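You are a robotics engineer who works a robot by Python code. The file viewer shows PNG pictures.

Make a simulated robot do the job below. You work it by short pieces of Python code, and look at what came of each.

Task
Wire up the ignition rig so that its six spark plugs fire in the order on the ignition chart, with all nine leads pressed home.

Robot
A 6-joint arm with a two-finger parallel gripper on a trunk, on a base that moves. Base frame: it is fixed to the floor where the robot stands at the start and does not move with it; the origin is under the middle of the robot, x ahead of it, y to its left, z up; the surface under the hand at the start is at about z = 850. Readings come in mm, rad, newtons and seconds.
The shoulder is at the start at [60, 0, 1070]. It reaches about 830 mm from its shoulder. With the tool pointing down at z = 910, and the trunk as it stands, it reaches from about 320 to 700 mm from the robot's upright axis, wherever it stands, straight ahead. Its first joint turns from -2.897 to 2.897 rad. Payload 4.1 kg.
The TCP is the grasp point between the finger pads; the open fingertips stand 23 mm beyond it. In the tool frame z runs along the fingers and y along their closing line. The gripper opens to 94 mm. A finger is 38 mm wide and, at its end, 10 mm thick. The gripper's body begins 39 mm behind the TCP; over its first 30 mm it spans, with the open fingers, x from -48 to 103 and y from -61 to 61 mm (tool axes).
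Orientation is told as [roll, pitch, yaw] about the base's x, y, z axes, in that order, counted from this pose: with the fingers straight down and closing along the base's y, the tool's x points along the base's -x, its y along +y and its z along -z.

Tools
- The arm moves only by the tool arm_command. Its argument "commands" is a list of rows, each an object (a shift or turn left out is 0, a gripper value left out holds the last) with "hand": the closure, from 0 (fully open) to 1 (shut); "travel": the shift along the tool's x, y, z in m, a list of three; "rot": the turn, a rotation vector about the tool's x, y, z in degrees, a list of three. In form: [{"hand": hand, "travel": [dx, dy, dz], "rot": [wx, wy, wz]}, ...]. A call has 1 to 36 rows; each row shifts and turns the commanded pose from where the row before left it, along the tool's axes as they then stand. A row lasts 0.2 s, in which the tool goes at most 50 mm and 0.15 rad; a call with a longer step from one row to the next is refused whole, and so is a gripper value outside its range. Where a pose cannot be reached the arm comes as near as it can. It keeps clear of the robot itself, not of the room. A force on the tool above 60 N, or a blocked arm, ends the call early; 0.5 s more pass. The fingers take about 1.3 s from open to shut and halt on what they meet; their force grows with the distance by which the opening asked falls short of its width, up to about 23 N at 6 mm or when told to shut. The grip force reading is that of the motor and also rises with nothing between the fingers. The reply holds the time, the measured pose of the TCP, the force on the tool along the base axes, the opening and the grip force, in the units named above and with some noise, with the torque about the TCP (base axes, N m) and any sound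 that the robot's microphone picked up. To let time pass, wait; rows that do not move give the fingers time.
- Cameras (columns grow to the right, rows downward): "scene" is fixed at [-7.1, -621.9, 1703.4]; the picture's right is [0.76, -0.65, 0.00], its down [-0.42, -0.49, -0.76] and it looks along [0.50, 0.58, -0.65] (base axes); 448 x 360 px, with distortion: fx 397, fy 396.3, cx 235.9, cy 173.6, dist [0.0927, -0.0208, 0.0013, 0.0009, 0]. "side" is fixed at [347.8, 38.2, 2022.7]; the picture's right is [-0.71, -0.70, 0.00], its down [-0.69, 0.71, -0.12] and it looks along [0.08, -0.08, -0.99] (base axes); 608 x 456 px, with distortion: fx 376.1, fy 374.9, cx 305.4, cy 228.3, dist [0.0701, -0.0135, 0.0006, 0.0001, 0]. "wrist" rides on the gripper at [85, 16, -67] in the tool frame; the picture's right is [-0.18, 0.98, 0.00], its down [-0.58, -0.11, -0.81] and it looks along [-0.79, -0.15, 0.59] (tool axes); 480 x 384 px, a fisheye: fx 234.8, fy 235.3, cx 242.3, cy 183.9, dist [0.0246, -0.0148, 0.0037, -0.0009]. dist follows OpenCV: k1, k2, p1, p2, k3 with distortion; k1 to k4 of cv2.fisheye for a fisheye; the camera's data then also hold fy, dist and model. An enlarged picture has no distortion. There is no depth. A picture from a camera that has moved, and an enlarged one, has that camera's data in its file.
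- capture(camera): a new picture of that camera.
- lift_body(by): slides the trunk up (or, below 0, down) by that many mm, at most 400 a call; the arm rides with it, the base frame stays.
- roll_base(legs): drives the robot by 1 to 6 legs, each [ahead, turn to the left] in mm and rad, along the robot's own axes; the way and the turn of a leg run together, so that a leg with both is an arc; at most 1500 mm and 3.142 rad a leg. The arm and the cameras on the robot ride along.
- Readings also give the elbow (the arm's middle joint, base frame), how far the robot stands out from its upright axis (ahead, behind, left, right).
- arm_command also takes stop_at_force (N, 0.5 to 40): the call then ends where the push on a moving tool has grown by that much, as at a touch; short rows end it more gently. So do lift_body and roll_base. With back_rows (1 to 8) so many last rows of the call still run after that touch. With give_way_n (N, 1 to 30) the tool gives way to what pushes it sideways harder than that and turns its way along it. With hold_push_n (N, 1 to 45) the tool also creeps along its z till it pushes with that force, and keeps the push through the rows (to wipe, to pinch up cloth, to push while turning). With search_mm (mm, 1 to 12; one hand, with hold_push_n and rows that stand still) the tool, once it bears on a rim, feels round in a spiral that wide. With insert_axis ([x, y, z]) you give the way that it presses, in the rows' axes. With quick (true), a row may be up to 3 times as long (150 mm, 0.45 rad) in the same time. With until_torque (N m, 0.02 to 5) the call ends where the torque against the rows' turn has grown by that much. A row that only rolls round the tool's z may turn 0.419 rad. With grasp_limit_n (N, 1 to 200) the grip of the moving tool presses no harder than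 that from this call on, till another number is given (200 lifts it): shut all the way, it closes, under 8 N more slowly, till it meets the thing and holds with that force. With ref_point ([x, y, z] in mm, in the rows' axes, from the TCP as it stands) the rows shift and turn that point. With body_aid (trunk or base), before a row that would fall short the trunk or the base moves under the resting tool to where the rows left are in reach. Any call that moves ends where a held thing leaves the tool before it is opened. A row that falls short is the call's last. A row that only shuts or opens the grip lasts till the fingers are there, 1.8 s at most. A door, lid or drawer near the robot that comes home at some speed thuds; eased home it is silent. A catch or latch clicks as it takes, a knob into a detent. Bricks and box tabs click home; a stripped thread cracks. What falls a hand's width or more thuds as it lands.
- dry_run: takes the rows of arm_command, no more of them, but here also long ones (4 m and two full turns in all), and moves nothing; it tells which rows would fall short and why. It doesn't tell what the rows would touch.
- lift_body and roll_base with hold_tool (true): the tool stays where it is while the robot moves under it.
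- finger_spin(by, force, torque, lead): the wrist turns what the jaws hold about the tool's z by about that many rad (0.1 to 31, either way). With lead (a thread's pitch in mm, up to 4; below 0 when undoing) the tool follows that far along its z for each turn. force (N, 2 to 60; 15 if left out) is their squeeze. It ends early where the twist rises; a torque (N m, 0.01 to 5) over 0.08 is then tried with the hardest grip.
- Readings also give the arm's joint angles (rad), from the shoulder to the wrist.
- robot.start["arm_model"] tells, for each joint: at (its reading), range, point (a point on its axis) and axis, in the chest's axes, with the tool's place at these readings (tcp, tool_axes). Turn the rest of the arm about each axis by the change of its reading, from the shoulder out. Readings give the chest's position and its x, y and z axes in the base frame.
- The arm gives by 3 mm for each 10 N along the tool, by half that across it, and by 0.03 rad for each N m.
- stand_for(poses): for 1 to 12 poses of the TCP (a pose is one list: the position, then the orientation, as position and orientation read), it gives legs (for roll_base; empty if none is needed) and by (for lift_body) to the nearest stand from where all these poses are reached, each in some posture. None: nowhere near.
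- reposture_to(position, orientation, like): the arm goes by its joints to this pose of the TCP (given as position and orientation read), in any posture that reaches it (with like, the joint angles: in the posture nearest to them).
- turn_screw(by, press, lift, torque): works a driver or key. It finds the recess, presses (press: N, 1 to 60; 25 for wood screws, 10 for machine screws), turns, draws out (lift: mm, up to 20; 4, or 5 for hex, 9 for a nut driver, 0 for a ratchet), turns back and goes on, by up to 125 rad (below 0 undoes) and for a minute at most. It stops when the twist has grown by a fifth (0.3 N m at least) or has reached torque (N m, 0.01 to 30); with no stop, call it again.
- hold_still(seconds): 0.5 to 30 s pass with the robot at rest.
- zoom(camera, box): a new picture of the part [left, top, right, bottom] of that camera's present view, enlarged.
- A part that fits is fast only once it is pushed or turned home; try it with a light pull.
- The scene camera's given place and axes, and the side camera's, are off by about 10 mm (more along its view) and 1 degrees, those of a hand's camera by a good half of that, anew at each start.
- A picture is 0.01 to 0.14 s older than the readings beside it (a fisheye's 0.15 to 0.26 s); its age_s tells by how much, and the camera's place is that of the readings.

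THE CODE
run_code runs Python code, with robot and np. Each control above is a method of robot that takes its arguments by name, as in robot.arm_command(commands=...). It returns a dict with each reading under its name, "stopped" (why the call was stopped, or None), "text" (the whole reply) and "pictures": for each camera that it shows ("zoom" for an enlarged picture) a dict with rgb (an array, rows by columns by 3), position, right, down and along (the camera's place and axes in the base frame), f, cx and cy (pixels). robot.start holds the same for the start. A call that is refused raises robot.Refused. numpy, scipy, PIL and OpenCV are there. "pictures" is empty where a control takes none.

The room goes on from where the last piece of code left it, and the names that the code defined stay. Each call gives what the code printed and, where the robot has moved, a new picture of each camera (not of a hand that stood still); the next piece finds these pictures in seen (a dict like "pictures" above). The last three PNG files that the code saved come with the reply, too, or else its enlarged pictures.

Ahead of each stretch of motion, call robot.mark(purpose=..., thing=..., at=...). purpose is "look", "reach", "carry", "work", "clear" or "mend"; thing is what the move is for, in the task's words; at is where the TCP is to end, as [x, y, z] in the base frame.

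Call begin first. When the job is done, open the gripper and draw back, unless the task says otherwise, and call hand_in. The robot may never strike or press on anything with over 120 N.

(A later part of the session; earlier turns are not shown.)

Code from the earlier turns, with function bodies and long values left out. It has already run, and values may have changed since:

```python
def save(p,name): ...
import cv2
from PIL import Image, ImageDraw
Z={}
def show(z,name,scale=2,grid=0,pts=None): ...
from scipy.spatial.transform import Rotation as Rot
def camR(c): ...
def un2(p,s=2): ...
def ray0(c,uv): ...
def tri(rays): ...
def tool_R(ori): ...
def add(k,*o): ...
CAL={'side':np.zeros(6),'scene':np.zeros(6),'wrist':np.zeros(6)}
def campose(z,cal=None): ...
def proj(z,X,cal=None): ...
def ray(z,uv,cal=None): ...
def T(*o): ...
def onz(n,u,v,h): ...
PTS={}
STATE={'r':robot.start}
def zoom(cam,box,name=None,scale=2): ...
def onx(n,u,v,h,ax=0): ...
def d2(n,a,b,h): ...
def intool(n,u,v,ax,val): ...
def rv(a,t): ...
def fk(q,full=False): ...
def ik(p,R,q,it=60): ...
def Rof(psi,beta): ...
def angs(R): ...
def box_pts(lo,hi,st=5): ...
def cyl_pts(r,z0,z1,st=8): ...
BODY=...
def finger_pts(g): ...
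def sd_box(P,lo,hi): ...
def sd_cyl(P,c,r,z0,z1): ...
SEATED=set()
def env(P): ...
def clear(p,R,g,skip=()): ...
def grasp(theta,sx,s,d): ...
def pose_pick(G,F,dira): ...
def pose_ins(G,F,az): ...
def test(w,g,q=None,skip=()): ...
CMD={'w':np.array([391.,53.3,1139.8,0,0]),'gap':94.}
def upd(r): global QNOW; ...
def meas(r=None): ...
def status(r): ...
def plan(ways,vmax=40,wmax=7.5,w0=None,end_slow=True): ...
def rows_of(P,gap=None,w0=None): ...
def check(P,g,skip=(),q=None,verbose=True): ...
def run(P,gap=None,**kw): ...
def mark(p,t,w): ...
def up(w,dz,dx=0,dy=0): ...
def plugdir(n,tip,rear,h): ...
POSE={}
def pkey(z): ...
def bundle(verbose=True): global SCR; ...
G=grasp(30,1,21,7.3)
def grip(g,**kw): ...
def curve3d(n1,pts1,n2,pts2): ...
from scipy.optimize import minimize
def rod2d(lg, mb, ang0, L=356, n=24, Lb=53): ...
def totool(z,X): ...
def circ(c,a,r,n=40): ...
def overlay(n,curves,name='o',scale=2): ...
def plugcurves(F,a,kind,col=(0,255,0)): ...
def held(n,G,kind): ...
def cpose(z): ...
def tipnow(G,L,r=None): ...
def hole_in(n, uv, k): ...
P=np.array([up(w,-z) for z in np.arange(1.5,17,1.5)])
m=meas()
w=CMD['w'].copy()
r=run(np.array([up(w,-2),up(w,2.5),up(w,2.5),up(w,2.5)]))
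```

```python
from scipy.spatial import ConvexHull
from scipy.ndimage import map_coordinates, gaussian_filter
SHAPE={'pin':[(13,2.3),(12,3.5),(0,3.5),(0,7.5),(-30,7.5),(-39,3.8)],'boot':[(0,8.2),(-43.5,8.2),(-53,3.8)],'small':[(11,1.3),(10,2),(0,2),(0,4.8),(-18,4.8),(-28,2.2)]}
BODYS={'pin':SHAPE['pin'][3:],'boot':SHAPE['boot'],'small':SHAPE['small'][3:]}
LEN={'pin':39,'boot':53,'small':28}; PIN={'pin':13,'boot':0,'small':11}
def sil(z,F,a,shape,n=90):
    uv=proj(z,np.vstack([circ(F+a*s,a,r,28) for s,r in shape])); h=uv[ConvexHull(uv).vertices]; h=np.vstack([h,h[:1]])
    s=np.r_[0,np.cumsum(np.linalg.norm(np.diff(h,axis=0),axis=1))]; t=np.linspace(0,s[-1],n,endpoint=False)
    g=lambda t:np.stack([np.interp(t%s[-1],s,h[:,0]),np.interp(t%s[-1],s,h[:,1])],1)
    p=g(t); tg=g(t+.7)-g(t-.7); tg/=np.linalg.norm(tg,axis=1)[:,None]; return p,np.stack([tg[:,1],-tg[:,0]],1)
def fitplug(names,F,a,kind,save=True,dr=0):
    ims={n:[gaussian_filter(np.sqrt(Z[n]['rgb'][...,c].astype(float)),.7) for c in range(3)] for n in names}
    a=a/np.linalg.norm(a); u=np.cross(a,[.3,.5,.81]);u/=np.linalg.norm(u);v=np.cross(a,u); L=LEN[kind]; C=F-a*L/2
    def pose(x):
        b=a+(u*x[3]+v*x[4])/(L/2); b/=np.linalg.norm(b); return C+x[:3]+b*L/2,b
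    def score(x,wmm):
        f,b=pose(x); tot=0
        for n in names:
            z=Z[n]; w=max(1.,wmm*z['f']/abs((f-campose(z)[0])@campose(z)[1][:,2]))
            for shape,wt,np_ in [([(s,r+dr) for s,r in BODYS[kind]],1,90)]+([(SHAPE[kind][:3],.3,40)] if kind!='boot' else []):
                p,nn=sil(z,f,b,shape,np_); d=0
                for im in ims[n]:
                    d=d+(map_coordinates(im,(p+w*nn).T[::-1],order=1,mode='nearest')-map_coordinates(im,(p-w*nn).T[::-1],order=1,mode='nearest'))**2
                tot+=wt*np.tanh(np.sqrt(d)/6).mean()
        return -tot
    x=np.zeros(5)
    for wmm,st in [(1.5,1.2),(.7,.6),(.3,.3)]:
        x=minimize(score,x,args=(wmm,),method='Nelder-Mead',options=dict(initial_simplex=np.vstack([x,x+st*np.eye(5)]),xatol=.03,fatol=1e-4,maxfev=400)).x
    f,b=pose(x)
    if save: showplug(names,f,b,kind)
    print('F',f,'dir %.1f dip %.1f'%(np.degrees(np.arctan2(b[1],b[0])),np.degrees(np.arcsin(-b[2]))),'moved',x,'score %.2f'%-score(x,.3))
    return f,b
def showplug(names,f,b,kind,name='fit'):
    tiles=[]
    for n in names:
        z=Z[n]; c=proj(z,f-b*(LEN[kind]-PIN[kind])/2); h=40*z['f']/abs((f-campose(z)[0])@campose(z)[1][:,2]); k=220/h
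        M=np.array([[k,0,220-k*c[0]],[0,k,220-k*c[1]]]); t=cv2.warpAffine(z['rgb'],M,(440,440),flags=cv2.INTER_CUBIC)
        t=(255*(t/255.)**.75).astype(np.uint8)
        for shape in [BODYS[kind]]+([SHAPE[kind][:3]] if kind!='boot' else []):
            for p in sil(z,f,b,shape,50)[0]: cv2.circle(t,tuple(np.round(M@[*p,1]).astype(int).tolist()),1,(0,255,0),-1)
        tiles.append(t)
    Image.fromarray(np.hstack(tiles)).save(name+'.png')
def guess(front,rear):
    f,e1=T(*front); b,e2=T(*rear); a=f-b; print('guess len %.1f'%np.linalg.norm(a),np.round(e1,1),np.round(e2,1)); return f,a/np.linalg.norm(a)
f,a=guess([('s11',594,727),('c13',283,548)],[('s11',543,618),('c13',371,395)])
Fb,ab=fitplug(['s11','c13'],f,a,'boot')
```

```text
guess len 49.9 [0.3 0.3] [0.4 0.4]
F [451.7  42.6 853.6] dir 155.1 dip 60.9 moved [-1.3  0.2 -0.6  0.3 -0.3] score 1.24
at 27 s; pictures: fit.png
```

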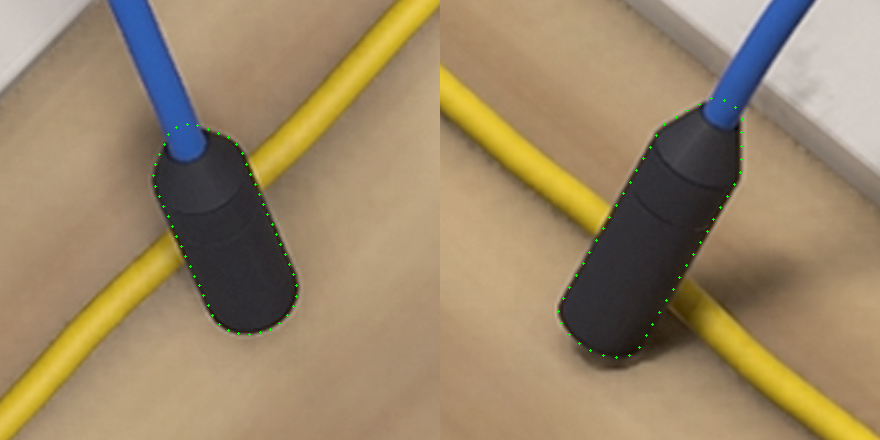

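```python
def rod3d(p0,t0,p1,t1,L=356,lg=125,n=24):
    # p0,p1: cable ends; t0,t1: directions in which the cable leaves each plug
    ds=L/n; s=np.linspace(0,1,n+1)[:,None]; k=L*.9
    X=(2*s**3-3*s**2+1)*p0+(s**3-2*s**2+s)*k*t0+(3*s**2-2*s**3)*p1-(s**3-s**2)*k*t1
    def E(x):
        Y=np.vstack([p0-t0*ds,p0,x.reshape(-1,3),p1,p1-t1*ds]); d=np.diff(Y,axis=0); l=np.linalg.norm(d,axis=1); c=np.diff(d,axis=0)
        kb=(lg/ds)**3; ks=kb*60; low=np.minimum(Y[:,2]-854,0)
        e=.5*kb*(c**2).sum()+.5*ks*((l-ds)**2).sum()+ds*Y[:,2].sum()+.5*kb*(low**2).sum()
        gd=ks*((l-ds)/l)[:,None]*d; gd[1:]+=kb*c; gd[:-1]-=kb*c
        g=np.zeros_like(Y); g[1:]+=gd; g[:-1]-=gd; g[:,2]+=ds+kb*low
        return e,g[2:-2].ravel()
    x=minimize(E,X[1:-1].ravel(),jac=True,method='L-BFGS-B',options=dict(maxiter=3000,maxfun=5000,ftol=1e-13)).x
    return np.vstack([p0,x.reshape(-1,3),p1])
CABLES={}
UP=np.array([0,0,1.])
from scipy.spatial import cKDTree
def dense(C,st=4):
    s=np.r_[0,np.cumsum(np.linalg.norm(np.diff(C,axis=0),axis=1))]; t=np.arange(0,s[-1],st); return np.stack([np.interp(t,s,C[:,j]) for j in range(3)],1)
def cabclear(P,g,names=None):
    Pt=np.vstack(list(BODY.values())+[finger_pts(g)]); tr=cKDTree(Pt); out={}
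    for k,C in CABLES.items():
        if names and k not in names: continue
        C=dense(C); out[k]=[int(tr.query((C-x[:3])@Rof(*x[3:]))[0].min()-3.5) for x in P]
        print(k,out[k])
def pose_grab(G,F,a):
    dira=np.degrees(np.arctan2(a[1],a[0])); dip=np.degrees(np.arcsin(-a[2]))
    psi=(dira+360)%360-180; beta=dip+G['theta']-90
    return np.array([*(np.array(F)-Rof(psi,beta)@G['F']),psi,beta])
def back(w,d): return np.array([*(w[:3]-Rof(*w[3:])[:,2]*d),w[3],w[4]])
SEATED.add('E')
CABLES['E']=rod3d(PTS['E']+39*UP,UP,Fb-53*ab,-ab); print('apex',CABLES['E'][CABLES['E'][:,2].argmax()])
G=grasp(35,1,26,12); G['F'][1]=1.5
wg=pose_grab(G,Fb,ab); print(wg)
w0=CMD['w'].copy()
P=plan([up(back(w0,35),0,-5,-7),[520,-190,1040,35,25],[440,-40,990,-10,12],back(wg,40)])
check(P[2:],24); cabclear(P,30); check([wg],32)
wi=pose_ins(G,PTS['P4']-[0,0,30],200); print(test(wi,16,skip=('P4',)))
```

```text
apex [ 580.8  -81.4 1063.1]
[452.7  40.5 891.4 -24.9   5.9]
rows 13 ikerr 0.000 limit margin [134.  85.  21. 132.  54.  78.] max dq 17 min|q6| 33 qend [ -8.  20. 122.  -6.  33.  37.] clear [(39.1, 'finger', 'E', 0), (56.3, 'finger', 'table', 12), (57.9, 'finger', 'E', 1)]
E [8, 17, 35, 55, 74, 88, 98, 93, 86, 74, 55, 34, 14, 10, 13]
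rows 1 ikerr 0.000 limit margin [157.  92.  25. 157.  88. 134.] max dq 0 min|q6| 27 qend [ -7.  26. 122.  -7.  27.  38.] clear [(16.6, 'finger', 'table', 0)]
([31, 30, 110, 60, 31, -102], np.float64(0.0), [(12.4, 'finger', 'rail'), (18.8, 'finger', 'P5'), (25.7, 'finger', 'P3'), (39.3, 'body', 'P5')])
at 27 s; pictures: none, as the robot has not moved
```

```python
mark('clear','blue lead, pin end',back(w0,35))
grip(23)
mark('reach','blue lead, boot (for plug 4)',wg)
P=plan([up(back(w0,35),0,-5,-7),[520,-190,1040,35,25],[440,-40,990,-10,12],back(wg,40)],vmax=36)
r=run(P,gap=[23]*4+[34]*(len(P)-4))
zoom('wrist',[180,50,310,180],'w18'); zoom('side',[245,195,320,265],'s11'); zoom('scene',[165,165,240,230],'c13')
```

```text
t 28.1 stop None meas [ 611.1 -169.7  988.    54.9   29.9] cmd [ 611.  -170.5  990.8   55.1   29.9] F [0.1, -0.3, -0.1] gap 22.5 gf 0.2 q [ 26.  44.  75.  34.  61. -98.]
    mean force : [0.2, -0.51, 0.15]
    joints allow a turn about the tool's z of : [4.712, -1.222]
t 31.8 stop None meas [449.1  40.7 931.  -24.8   5.8] cmd [449.   42.2 931.2 -24.9   5.9] F [-0.1, -0.6, 0.1] gap 33.6 gf 0.0 q [ -7.  20. 122.  -6.  33.  37.]
    joints allow a turn about the tool's z of : [2.269, -3.665]
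at 32 s; pictures: scene, wrist, side, w18.png, s11.png, c13.png
```

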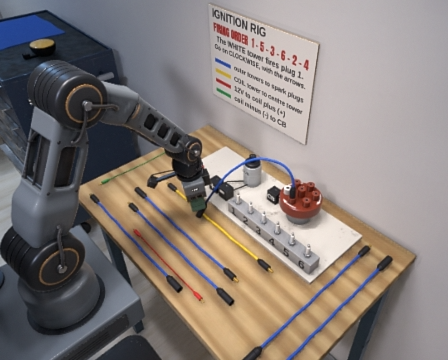

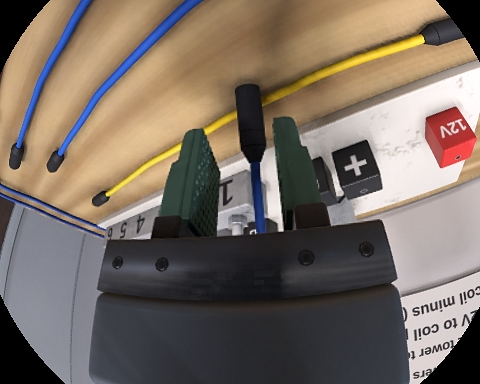

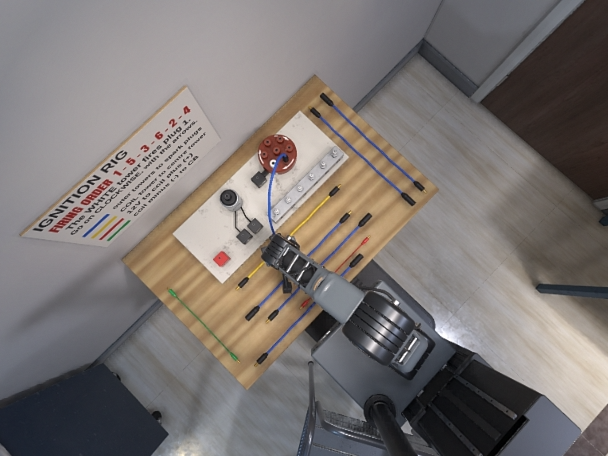

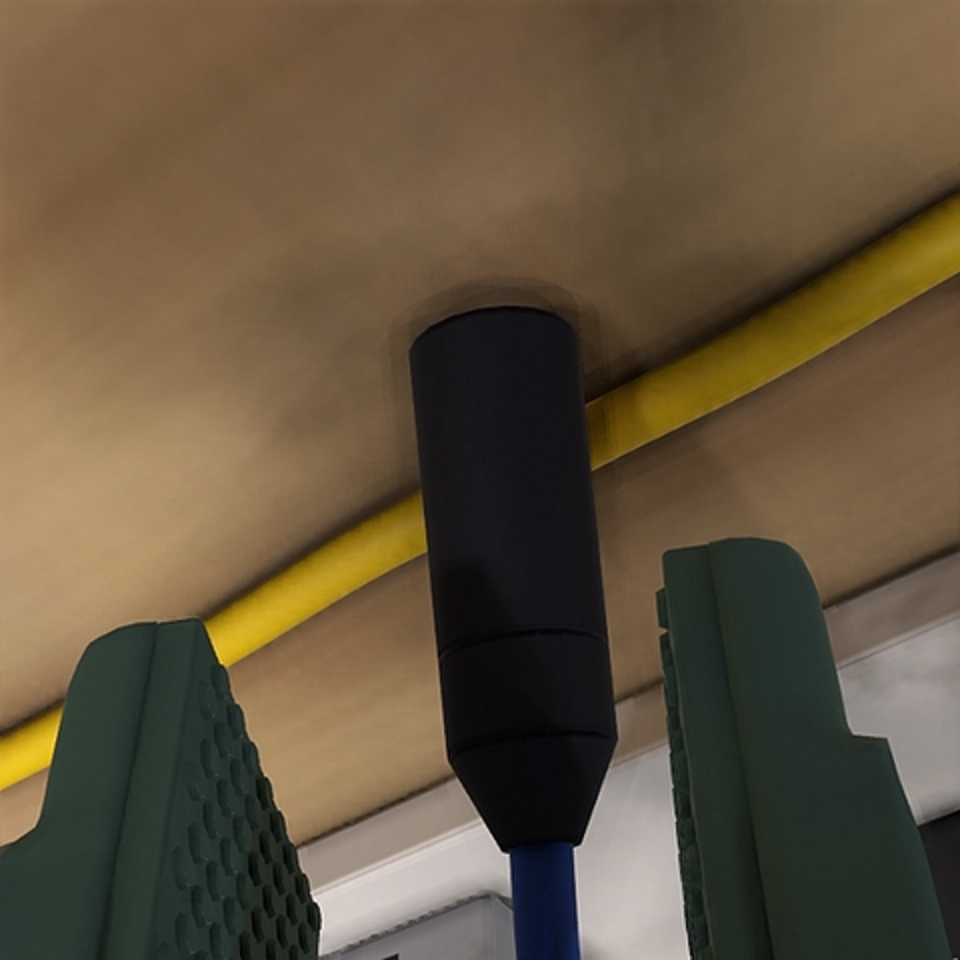

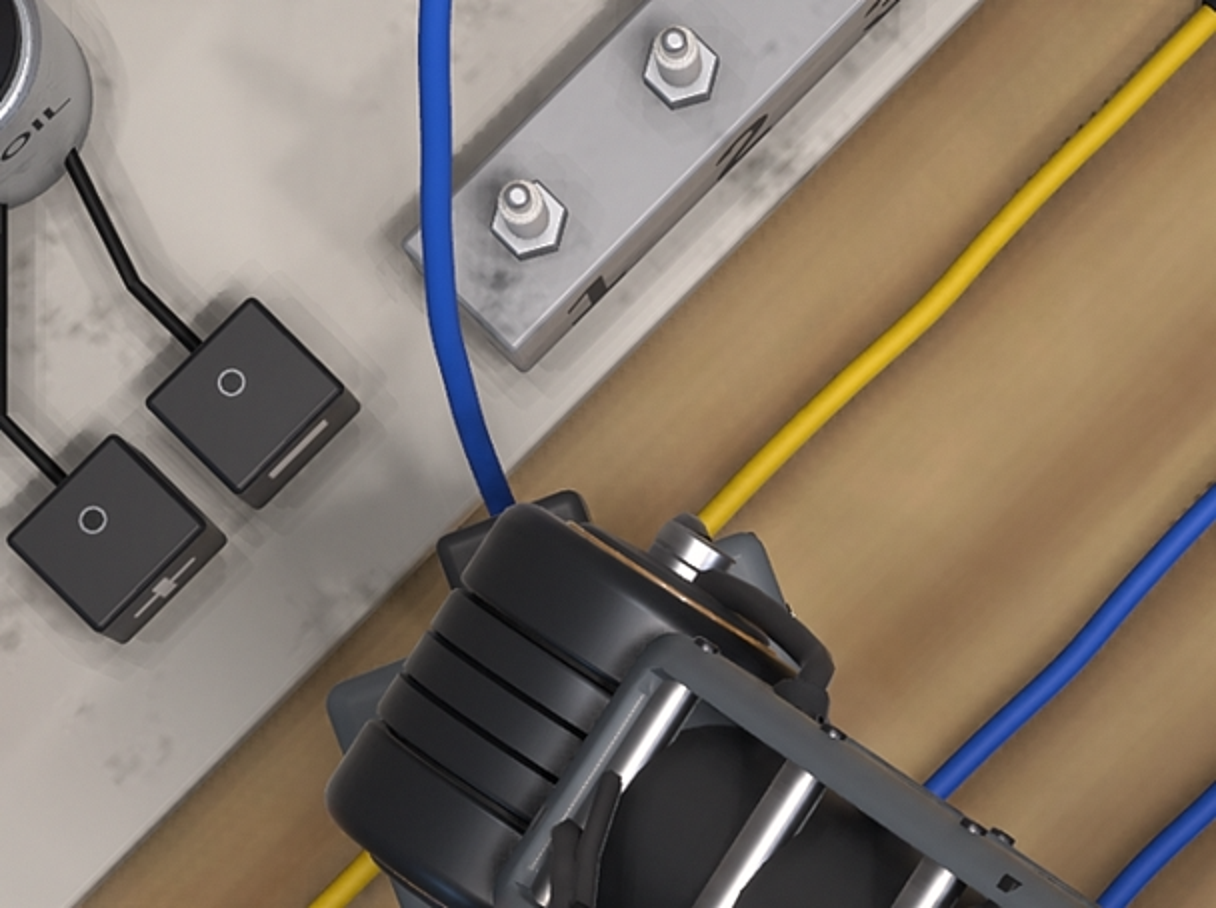

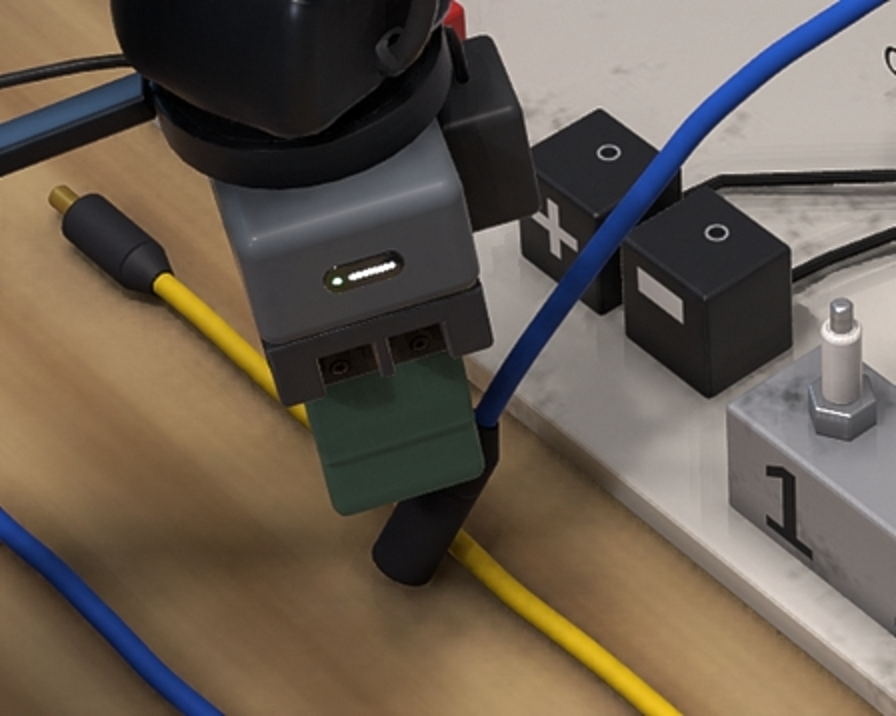

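```python
Fb,ab=fitplug(['w18','c13'],Fb,ab,'boot')
def sync(): CMD['w']=meas()
wg=pose_grab(G,Fb,ab); print(wg,meas())
sync()
r=run(plan([wg]),gap=30)
grip(0)
zoom('wrist',[190,80,310,220],'w19'); zoom('scene',[165,175,240,235],'c14')
```

```text
F [451.5  42.7 853. ] dir 155.3 dip 61.0 moved [-0.2  0.1 -0.6  0.   0.1] score 0.89
[452.5  40.6 890.8 -24.7   6. ] [449.1  40.7 931.  -24.8   5.8]
t 32.9 stop None meas [451.9  42.8 892.1 -24.8   5.8] cmd [452.5  40.6 890.8 -24.7   6. ] F [-0.3, 0.6, 0.6] gap 29.3 gf 0.0 q [ -8.  26. 122.  -7.  27.  38.]
    joints allow a turn about the tool's z of : [2.269, -3.665]
t 33.9 stop None meas [451.9  43.2 892.1 -24.7   6.3] cmd [452.5  40.6 890.8 -24.7   6. ] F [0.2, -0.4, -0.3] gap 16.9 gf 23.2 q [ -8.  26. 122.  -8.  27.  39.]
    mean force : [-0.11, 0.16, 0.28]
    joints allow a turn about the tool's z of : [2.269, -3.665]
at 34 s; pictures: scene, wrist, side, fit.png, w19.png, c14.png
```

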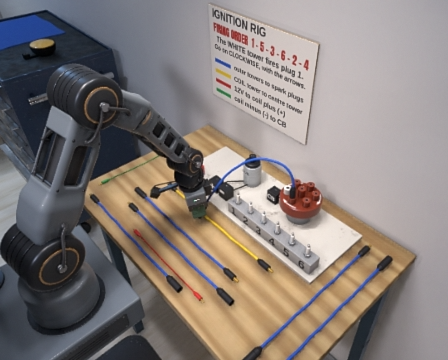

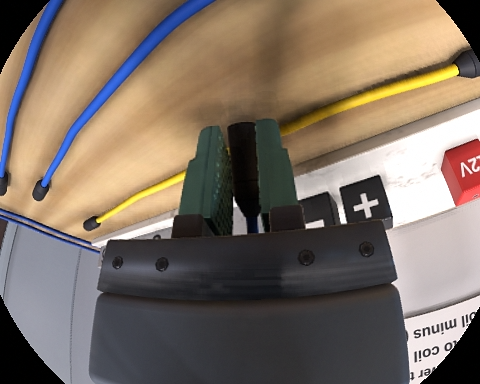

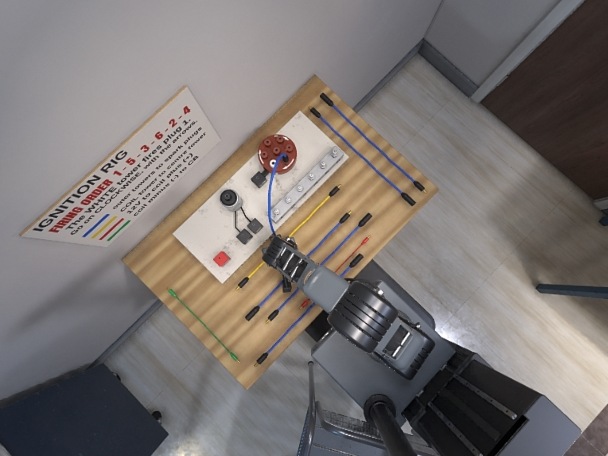

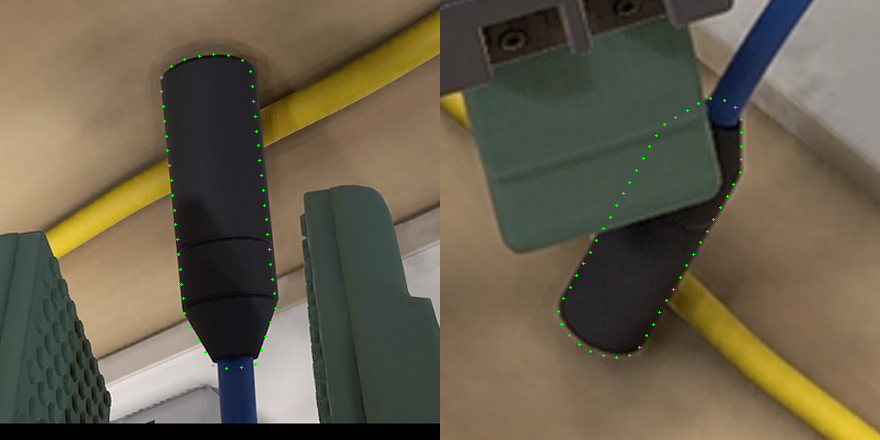

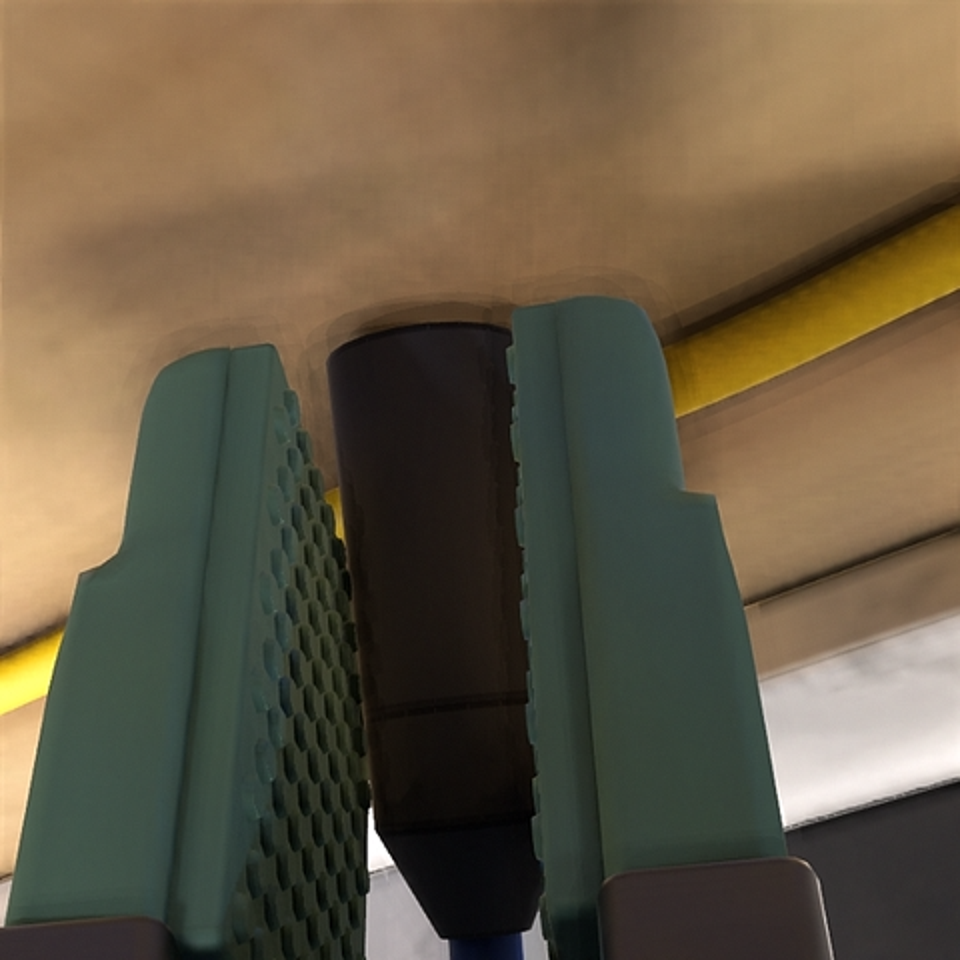

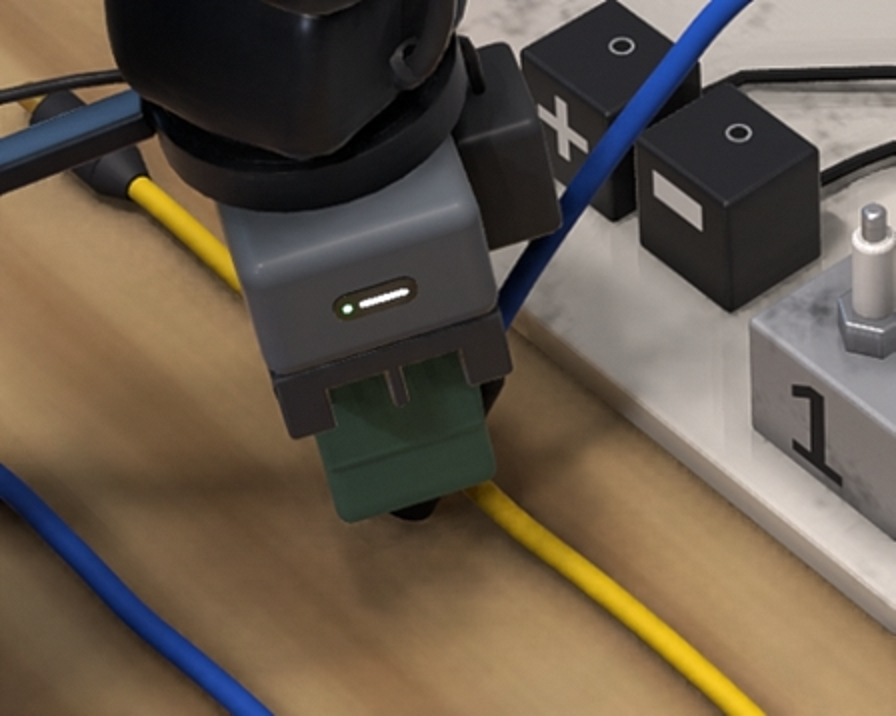

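```python
SHAPE['boot']=[(0,8.5),(-43,8.5),(-52,4.2)]; BODYS['boot']=SHAPE['boot']; LEN['boot']=52
def inhand(G,F,a,y=1.5):
    r=STATE['r']; R=tool_R(r['orientation']); f=(F-np.array(r['position']))@R; b=a@R; b[1]=0; b/=np.linalg.norm(b); f[1]=y
    G=dict(G); G['F']=f; G['a']=b; G['theta']=np.degrees(np.arctan2(abs(b[0]),b[2])); print('in hand F',f,'theta %.1f'%G['theta']); return G
G=inhand(G,Fb,ab)
overlay('w19',held('w19',G,'boot'),'o1')
_plan=plan
def plan(ways,settle=1,**kw):
    P=_plan(ways,**kw); return np.vstack([P]+[P[-1:]]*settle)
wi=pose_ins(G,PTS['P4']+[0,0,7],200); w0=CMD['w'].copy()
P=plan([up(w0,50,3,-12),[475,-110,1000,2,25],up(wi,10,-16,0),wi],vmax=32)
check(P,17)
mark('carry','blue lead, boot to spark plug 4',wi)
r=run(P)
zoom('wrist',[190,60,290,160],'w20'); zoom('side',[270,130,360,200],'s12')
```

```text
in hand F [ 4.4  1.5 38.9] theta 35.3
rows 14 ikerr 0.000 limit margin [132.  93.  22. 110.  80.  77.] max dq 24 min|q6| 24 qend [ 31.  25. 110.  54.  33. -95.] clear [(19.6, 'finger', 'P4', 12), (19.6, 'finger', 'P4', 13), (25.7, 'finger', 'table', 0)]
t 37.0 stop None meas [ 523.4 -185.5  980.7   19.8   35.3] cmd [ 524.3 -187.3  980.1   20.    35.3] F [-0.9, 0.1, -0.2] gap 16.8 gf 23.1 q [ 31.  25. 110.  55.  34. -95.]
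    joints allow a turn about the tool's z of : [4.538, -1.222]
at 37 s; pictures: scene, wrist, side, o1.png, w20.png, s12.png
```

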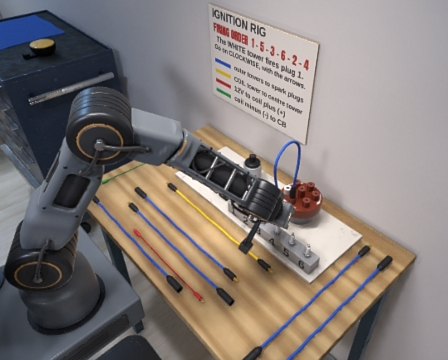

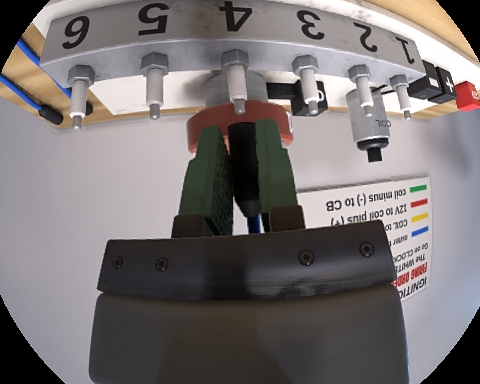

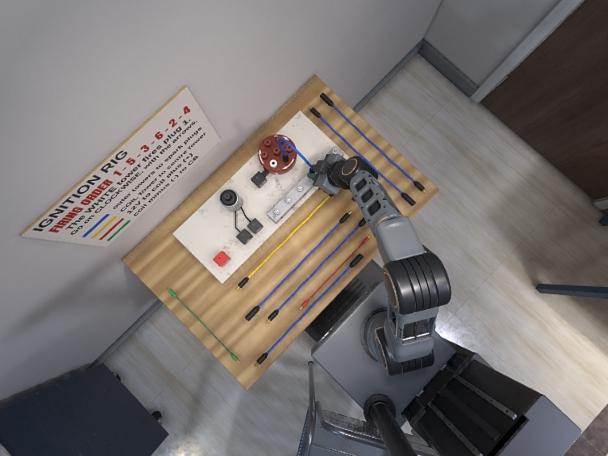

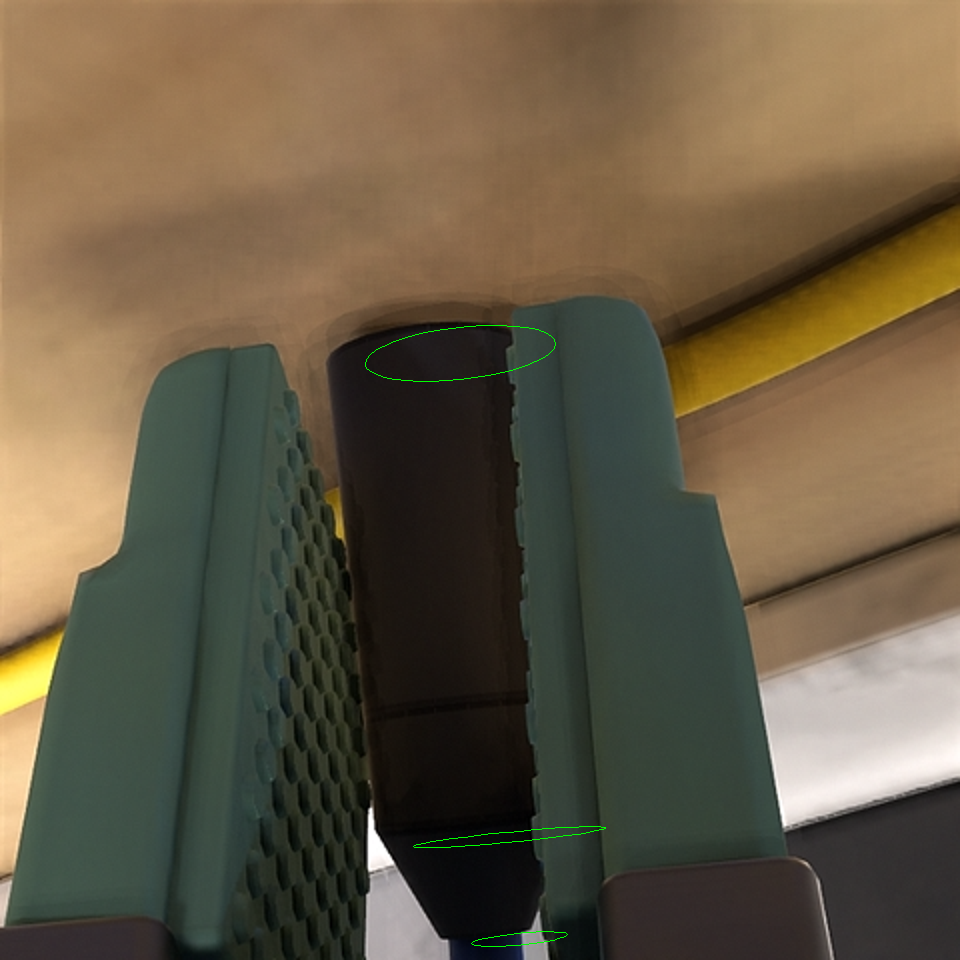

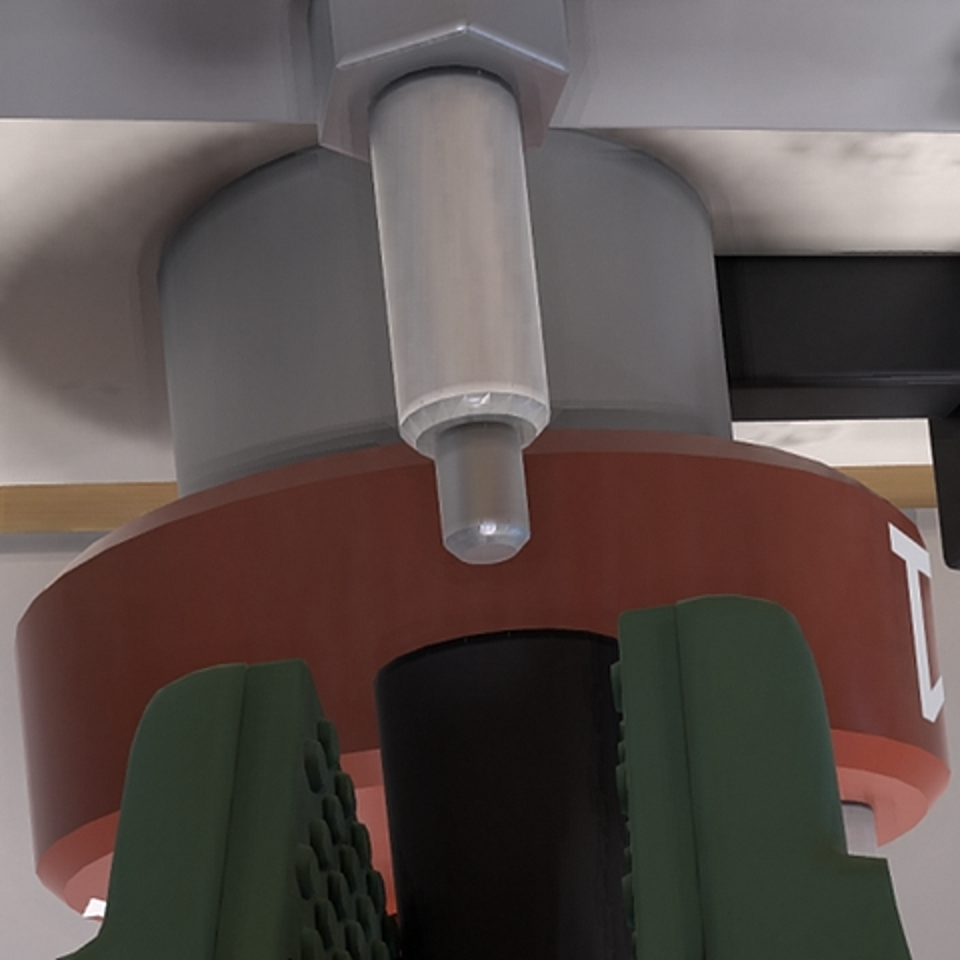

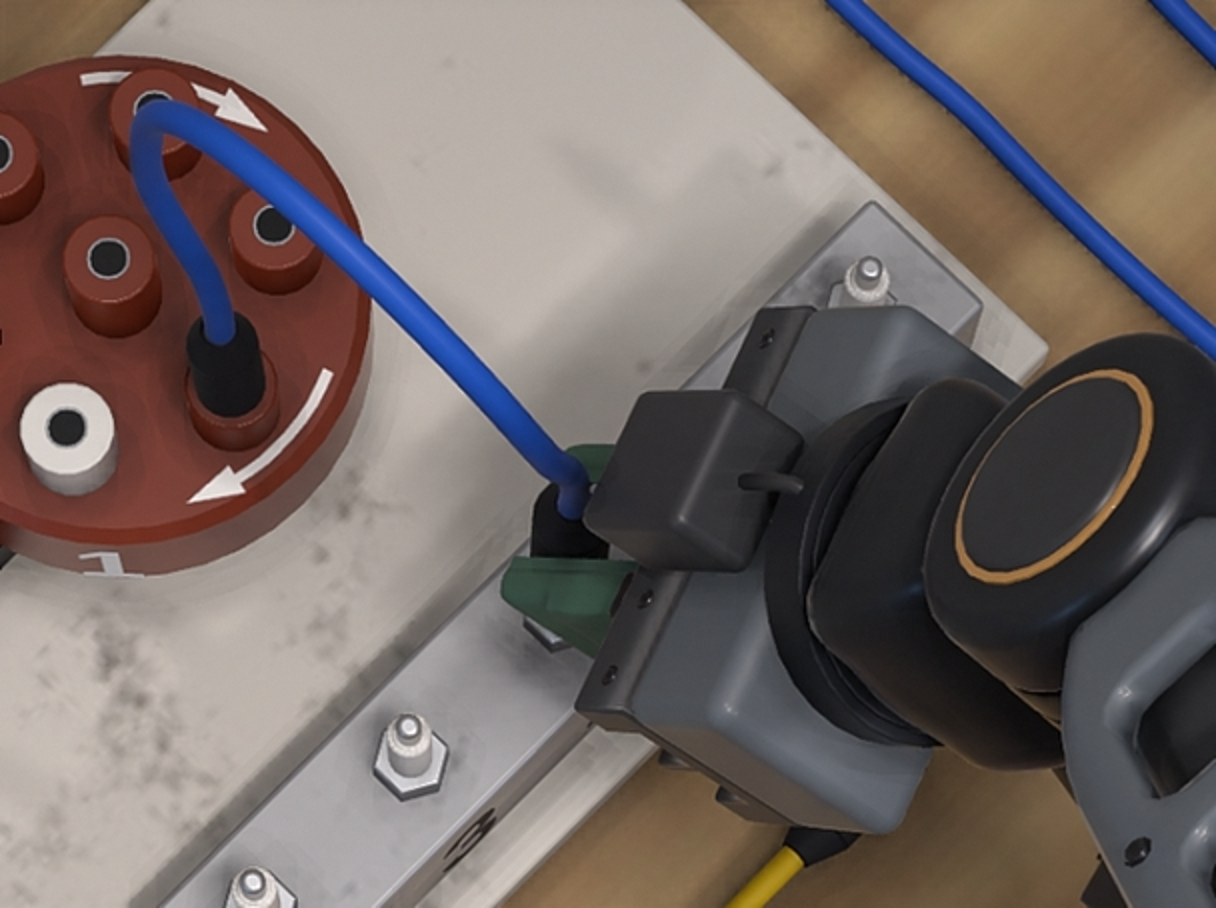

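```python
def fithand(names,G,kind,free=(1,1,0,0,0),show_=True):
    # params: y shift, shift along the plug, shift across it (in the pad plane), tilt in the pad plane, tilt out of it
    ims={n:[gaussian_filter(np.sqrt(Z[n]['rgb'][...,c].astype(float)),.7) for c in range(3)] for n in names}
    a0=G['a']; n0=np.array([-a0[2],0,a0[0]]); Y=np.array([0,1.,0]); idx=np.nonzero(free)[0]
    def pose(x):
        p=np.zeros(5);p[idx]=x; a=a0+(p[3]*n0+p[4]*Y)/20; a/=np.linalg.norm(a)
        return G['F']-20*a0+p[0]*Y+p[1]*a0+p[2]*n0+20*a,a
    def score(x,wmm):
        f,a=pose(x); tot=0
        for n in names:
            z=Z[n]; F=z['tp']+z['tR']@f; b=z['tR']@a; w=max(1.,wmm*z['f']/abs((F-campose(z)[0])@campose(z)[1][:,2]))
            for shape,wt,np_ in [(BODYS[kind],1,120)]+([(SHAPE[kind][:3],.7,60)] if kind!='boot' else []):
                p,nn=sil(z,F,b,shape,np_); d=0
                for im in ims[n]:
                    d=d+(map_coordinates(im,(p+w*nn).T[::-1],order=1,mode='nearest')-map_coordinates(im,(p-w*nn).T[::-1],order=1,mode='nearest'))**2
                tot+=wt*np.tanh(np.sqrt(d)/5).mean()
        return -tot
    best=None
    for y0 in (-2,-1,0,1,2):
      for s0 in (-1,0,1):
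        x=np.zeros(len(idx)); x[0]=y0-G['F'][1]; x[1]=s0; s=score(x,.6)
        if best is None or s<best[0]: best=(s,x)
    x=best[1]
    for wmm,st in [(.5,.5),(.2,.2)]:
        x=minimize(score,x,args=(wmm,),method='Nelder-Mead',options=dict(initial_simplex=np.vstack([x,x+st*np.eye(len(x))]),xatol=.02,fatol=1e-4,maxfev=300)).x
    f,a=pose(x); G=dict(G); G['F']=f; G['a']=a; G['theta']=np.degrees(np.arctan2(abs(a[0]),a[2])); print('in hand F',f,'theta %.1f'%G['theta'],'moved',x)
    return G
def aimview(n,G,kind,k,name='aim'):
    z=Z[n]; F=z['tp']+z['tR']@G['F']; a=z['tR']@G['a']
    rs={'boot':(2,2.9),'pin':(4.6,10.5),'small':(2.5,3.2)}[kind]
    overlay(n,plugcurves(F,a,kind)+[(circ(PTS[k],UP,r),(255,255,0)) for r in rs],name)
G=fithand(['w19','w20'],G,'boot')
aimview('w20',G,'boot','P4')
H=hole_in('w20',(487,552),'P4'); t=tipnow(G,0); print(H,PTS['P4'],t,H-t)
```

```text
in hand F [ 5.  -1.6 39.6] theta 35.3 moved [-3.1  0.9]
[ 542.  -179.5  940.4] [ 541.4 -179.5  938.8] [ 541.7 -180.7  945.5] [ 0.3  1.1 -5.2]
at 37 s; pictures: aim.png
```

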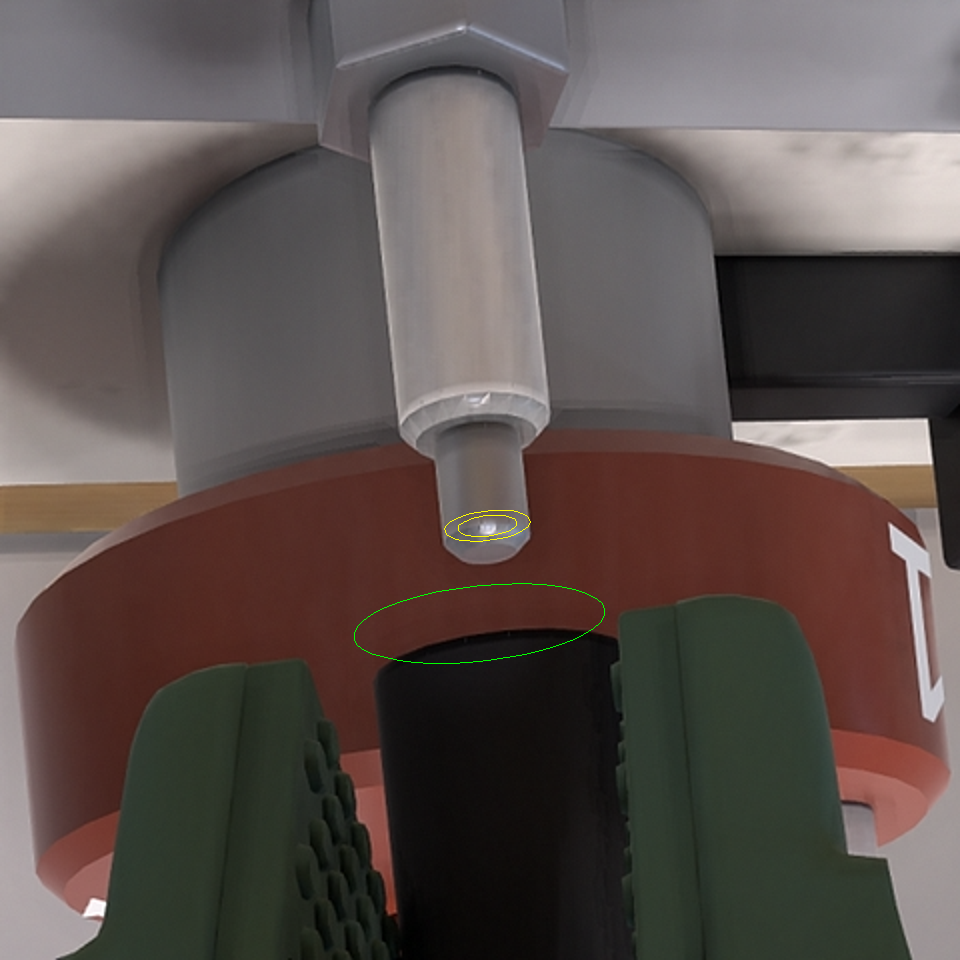

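```python
z0=Z['w1']; CT_R=z0['tR'].T@camR(z0); CT_p=(np.array(z0['position'])-z0['tp'])@z0['tR']; print(CT_p)
def toolfromcam(z):
    R=camR(z)@CT_R.T; return np.array(z['position'])-R@CT_p,R
for n in ['w7','w11','w13','w18','w19','w20']:
    p,R=toolfromcam(Z[n]); print(n,p-Z[n]['tp'],np.degrees(Rot.from_matrix(R@Z[n]['tR'].T).as_rotvec()).round(2).tolist(),Z[n]['age_s'])
z=zoom('wrist',[190,60,290,160],'w21'); p,R=toolfromcam(z); print(p,z['tp'],z['age_s'])
z=zoom('wrist',[190,80,310,220],'w22')
```

```text
[ 84.8  16.2 -67.6]
w7 [ 0.2 -0.2 -0. ] [0.03, 0.04, -0.23] 0.182
w11 [-1.5 -1.5 -0.6] [-0.0, 0.01, -0.17] 0.179
w13 [-3.6 -0.  -0.3] [-0.01, 0.07, 0.03] 0.188
w18 [-1.8  0.1 -1.6] [0.05, -0.05, 0.05] 0.167
w19 [-2.3 -0.6 -1.9] [-0.01, 0.06, 0.0] 0.175
w20 [-0.4 -0.5  0.4] [0.11, -0.03, 0.13] 0.163
[ 523.  -185.9  981.1] [ 523.4 -185.5  980.7] 0.162
at 37 s; pictures: w21.png, w22.png
```

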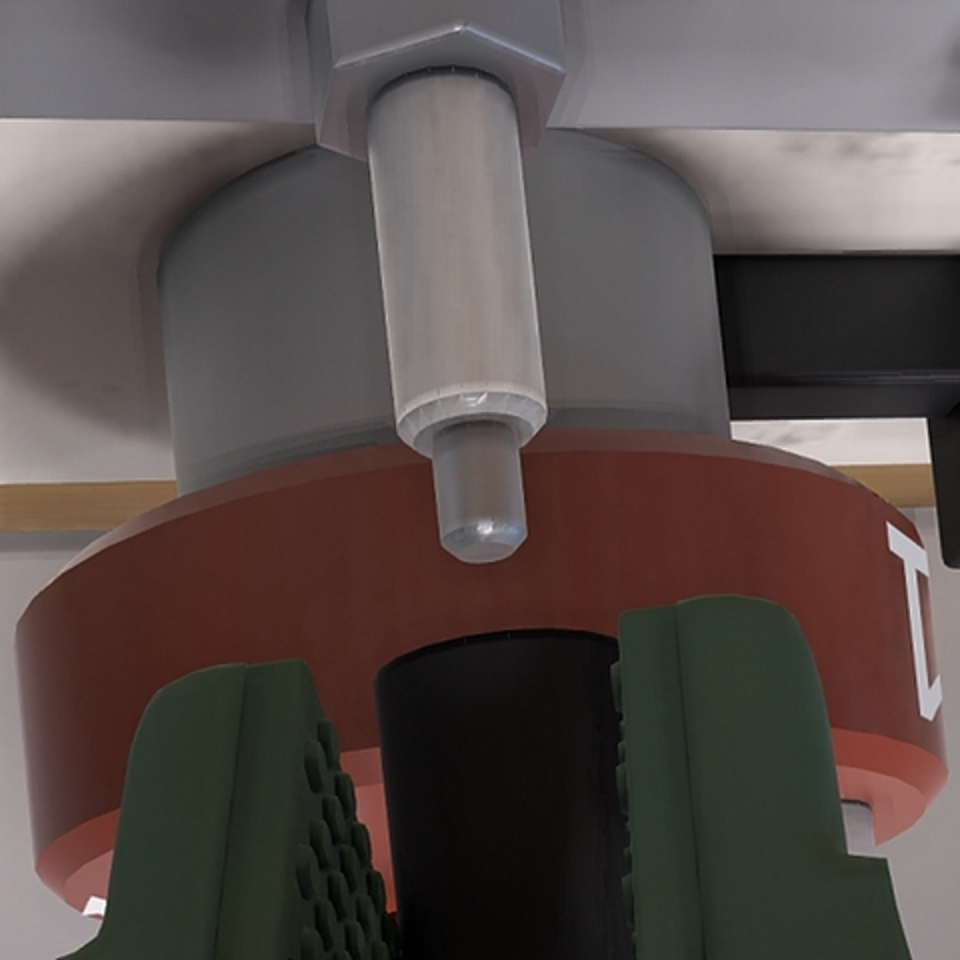

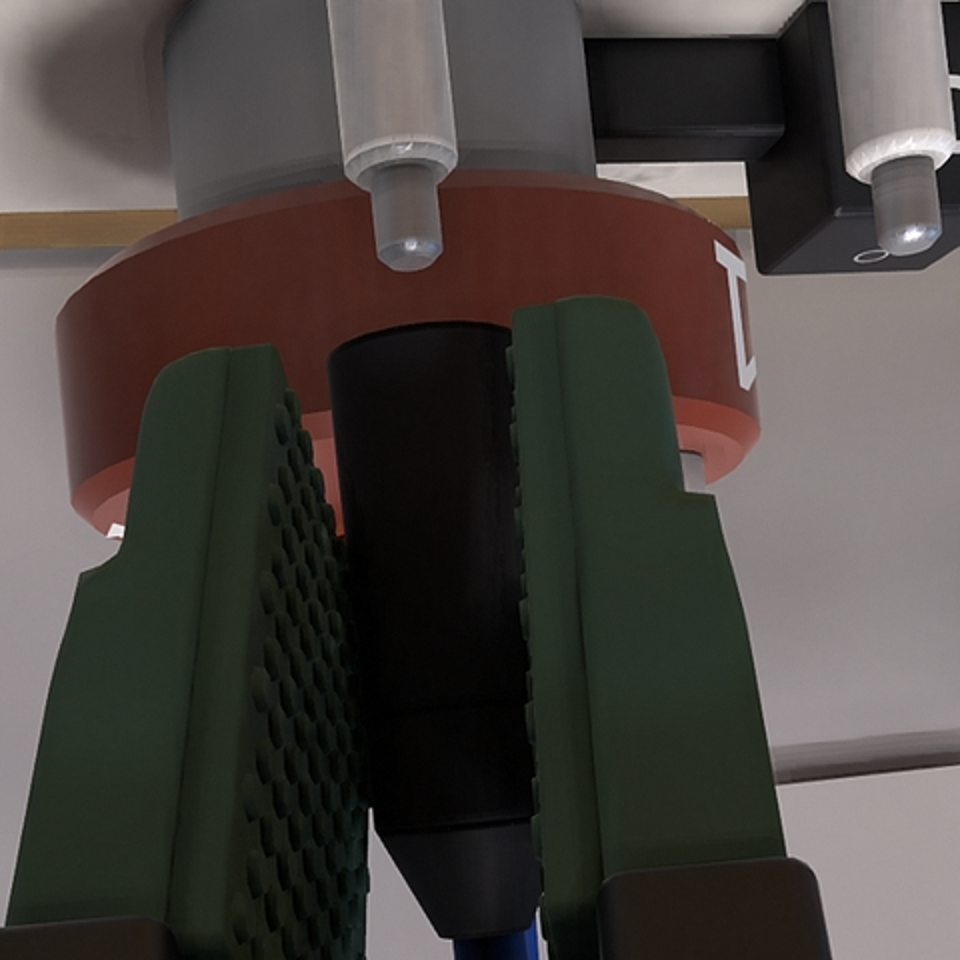

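```python
mp={pkey(Z[n]):toolfromcam(Z[n]) for n in Z if Z[n]['cam']=='wrist'}
for n in Z:
    k=pkey(Z[n])
    if k in mp: Z[n]['tp'],Z[n]['tR']=mp[k]
TRUE={}
def tpose():
    if TRUE.get('r') is not STATE['r']:
        TRUE['r']=STATE['r']; TRUE['v']=toolfromcam(robot.zoom(camera='wrist',box=[200,100,280,164])['pictures']['zoom'])
    return TRUE['v']
def zoom(cam,box,name=None,scale=2):
    tp=tpose()
    z=robot.zoom(camera=cam,box=[int(b) for b in box])['pictures']['zoom']; z['cam']=cam
    z['tp'],z['tR']=toolfromcam(z) if cam=='wrist' else tp
    if name:
        Z[name]=z
        if scale: show(z,name,scale)
    return z
def tipnow(G,L): p,R=tpose(); return p+R@(G['F']+L*G['a'])
def truew():
    p,R=tpose(); psi,beta=angs(R); psi=CMD['w'][3]+(psi-CMD['w'][3]+180)%360-180; return np.array([*p,psi,beta])
def inhand(G,F,a,y=0,pose=None):
    p,R=tpose() if pose is None else pose; f=(F-p)@R; b=a@R; print('off plane y %.1f, %.1f deg'%(f[1],np.degrees(b[1]))); b[1]=0; b/=np.linalg.norm(b); f[1]=y
    G=dict(G); G['F']=f; G['a']=b; G['theta']=np.degrees(np.arctan2(abs(b[0]),b[2])); print('in hand F',f,'theta %.1f'%G['theta']); return G
POSE.clear(); add('P4',('w21',484,550))
bundle(False); print({k:v for k,v in PTS.items() if k[0].isupper() or k[0]=='1'}); print(POSE.values(), CAL['wrist'][:3])
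G=inhand(G,Fb,ab,pose=(Z['w19']['tp'],Z['w19']['tR']))
G=fithand(['w19','w21'],G,'boot')
aimview('w21',G,'boot','P4')
H=hole_in('w21',(484,550),'P4'); t=tipnow(G,0); print(H,PTS['P4'],t,H-t,truew())
```

```text
{'W': array([ 640.4, -122. ,  957.8]), 'A': array([ 678.2, -122.2,  957.9]), 'B': array([ 697.2, -154.8,  957.8]), 'C': array([ 678.1, -187.7,  957.8]), 'D': array([ 640.2, -187.6,  957.8]), 'E': array([ 621.5, -154.8,  957.8]), 'M': array([ 659.2, -154.8,  964.9]), 'CB': array([659.3, -65.3, 900.1]), 'P3': array([ 541.7, -129.9,  938.9]), 'P4': array([ 541.6, -179.7,  939.1]), 'P5': array([ 541.6, -229.3,  939. ]), 'P6': array([ 541.3, -279.1,  938.8]), '12V': array([564.9, 183.7, 900. ]), 'PL': array([564.9,  89.1, 900.1]), 'MI': array([564.9,  44.1, 900.1]), 'COIL': array([664.4,  39.3, 964.6]), 'P1': array([541.8, -30.4, 938.8]), 'P2': array([541.8, -80.1, 938.9])}
dict_values([array([ 0.1, -0.1, -0.4,  0.9,  0.6, -0. ]), array([-0.5,  0.2,  0.4,  0.4,  0.2,  1.4]), array([-0.2,  0.1, -0.6, -0. ,  0.7,  0.1]), array([ 0.6, -0.1,  0.8, -0.7, -1.1, -0.7])]) [-2.3 -2.  -3.7]
off plane y 0.9, -0.0 deg
in hand F [ 2.4  0.  37.2] theta 35.2
in hand F [ 3.  -1.7 38.2] theta 35.2 moved [-1.7  1.1]
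[ 541.9 -179.8  940. ] [ 541.6 -179.7  939.1] [ 542.  -180.8  948.2] [-0.1  1.  -8.2] [ 523.  -185.9  981.1   19.9   35.3]
at 37 s; pictures: aim.png
```

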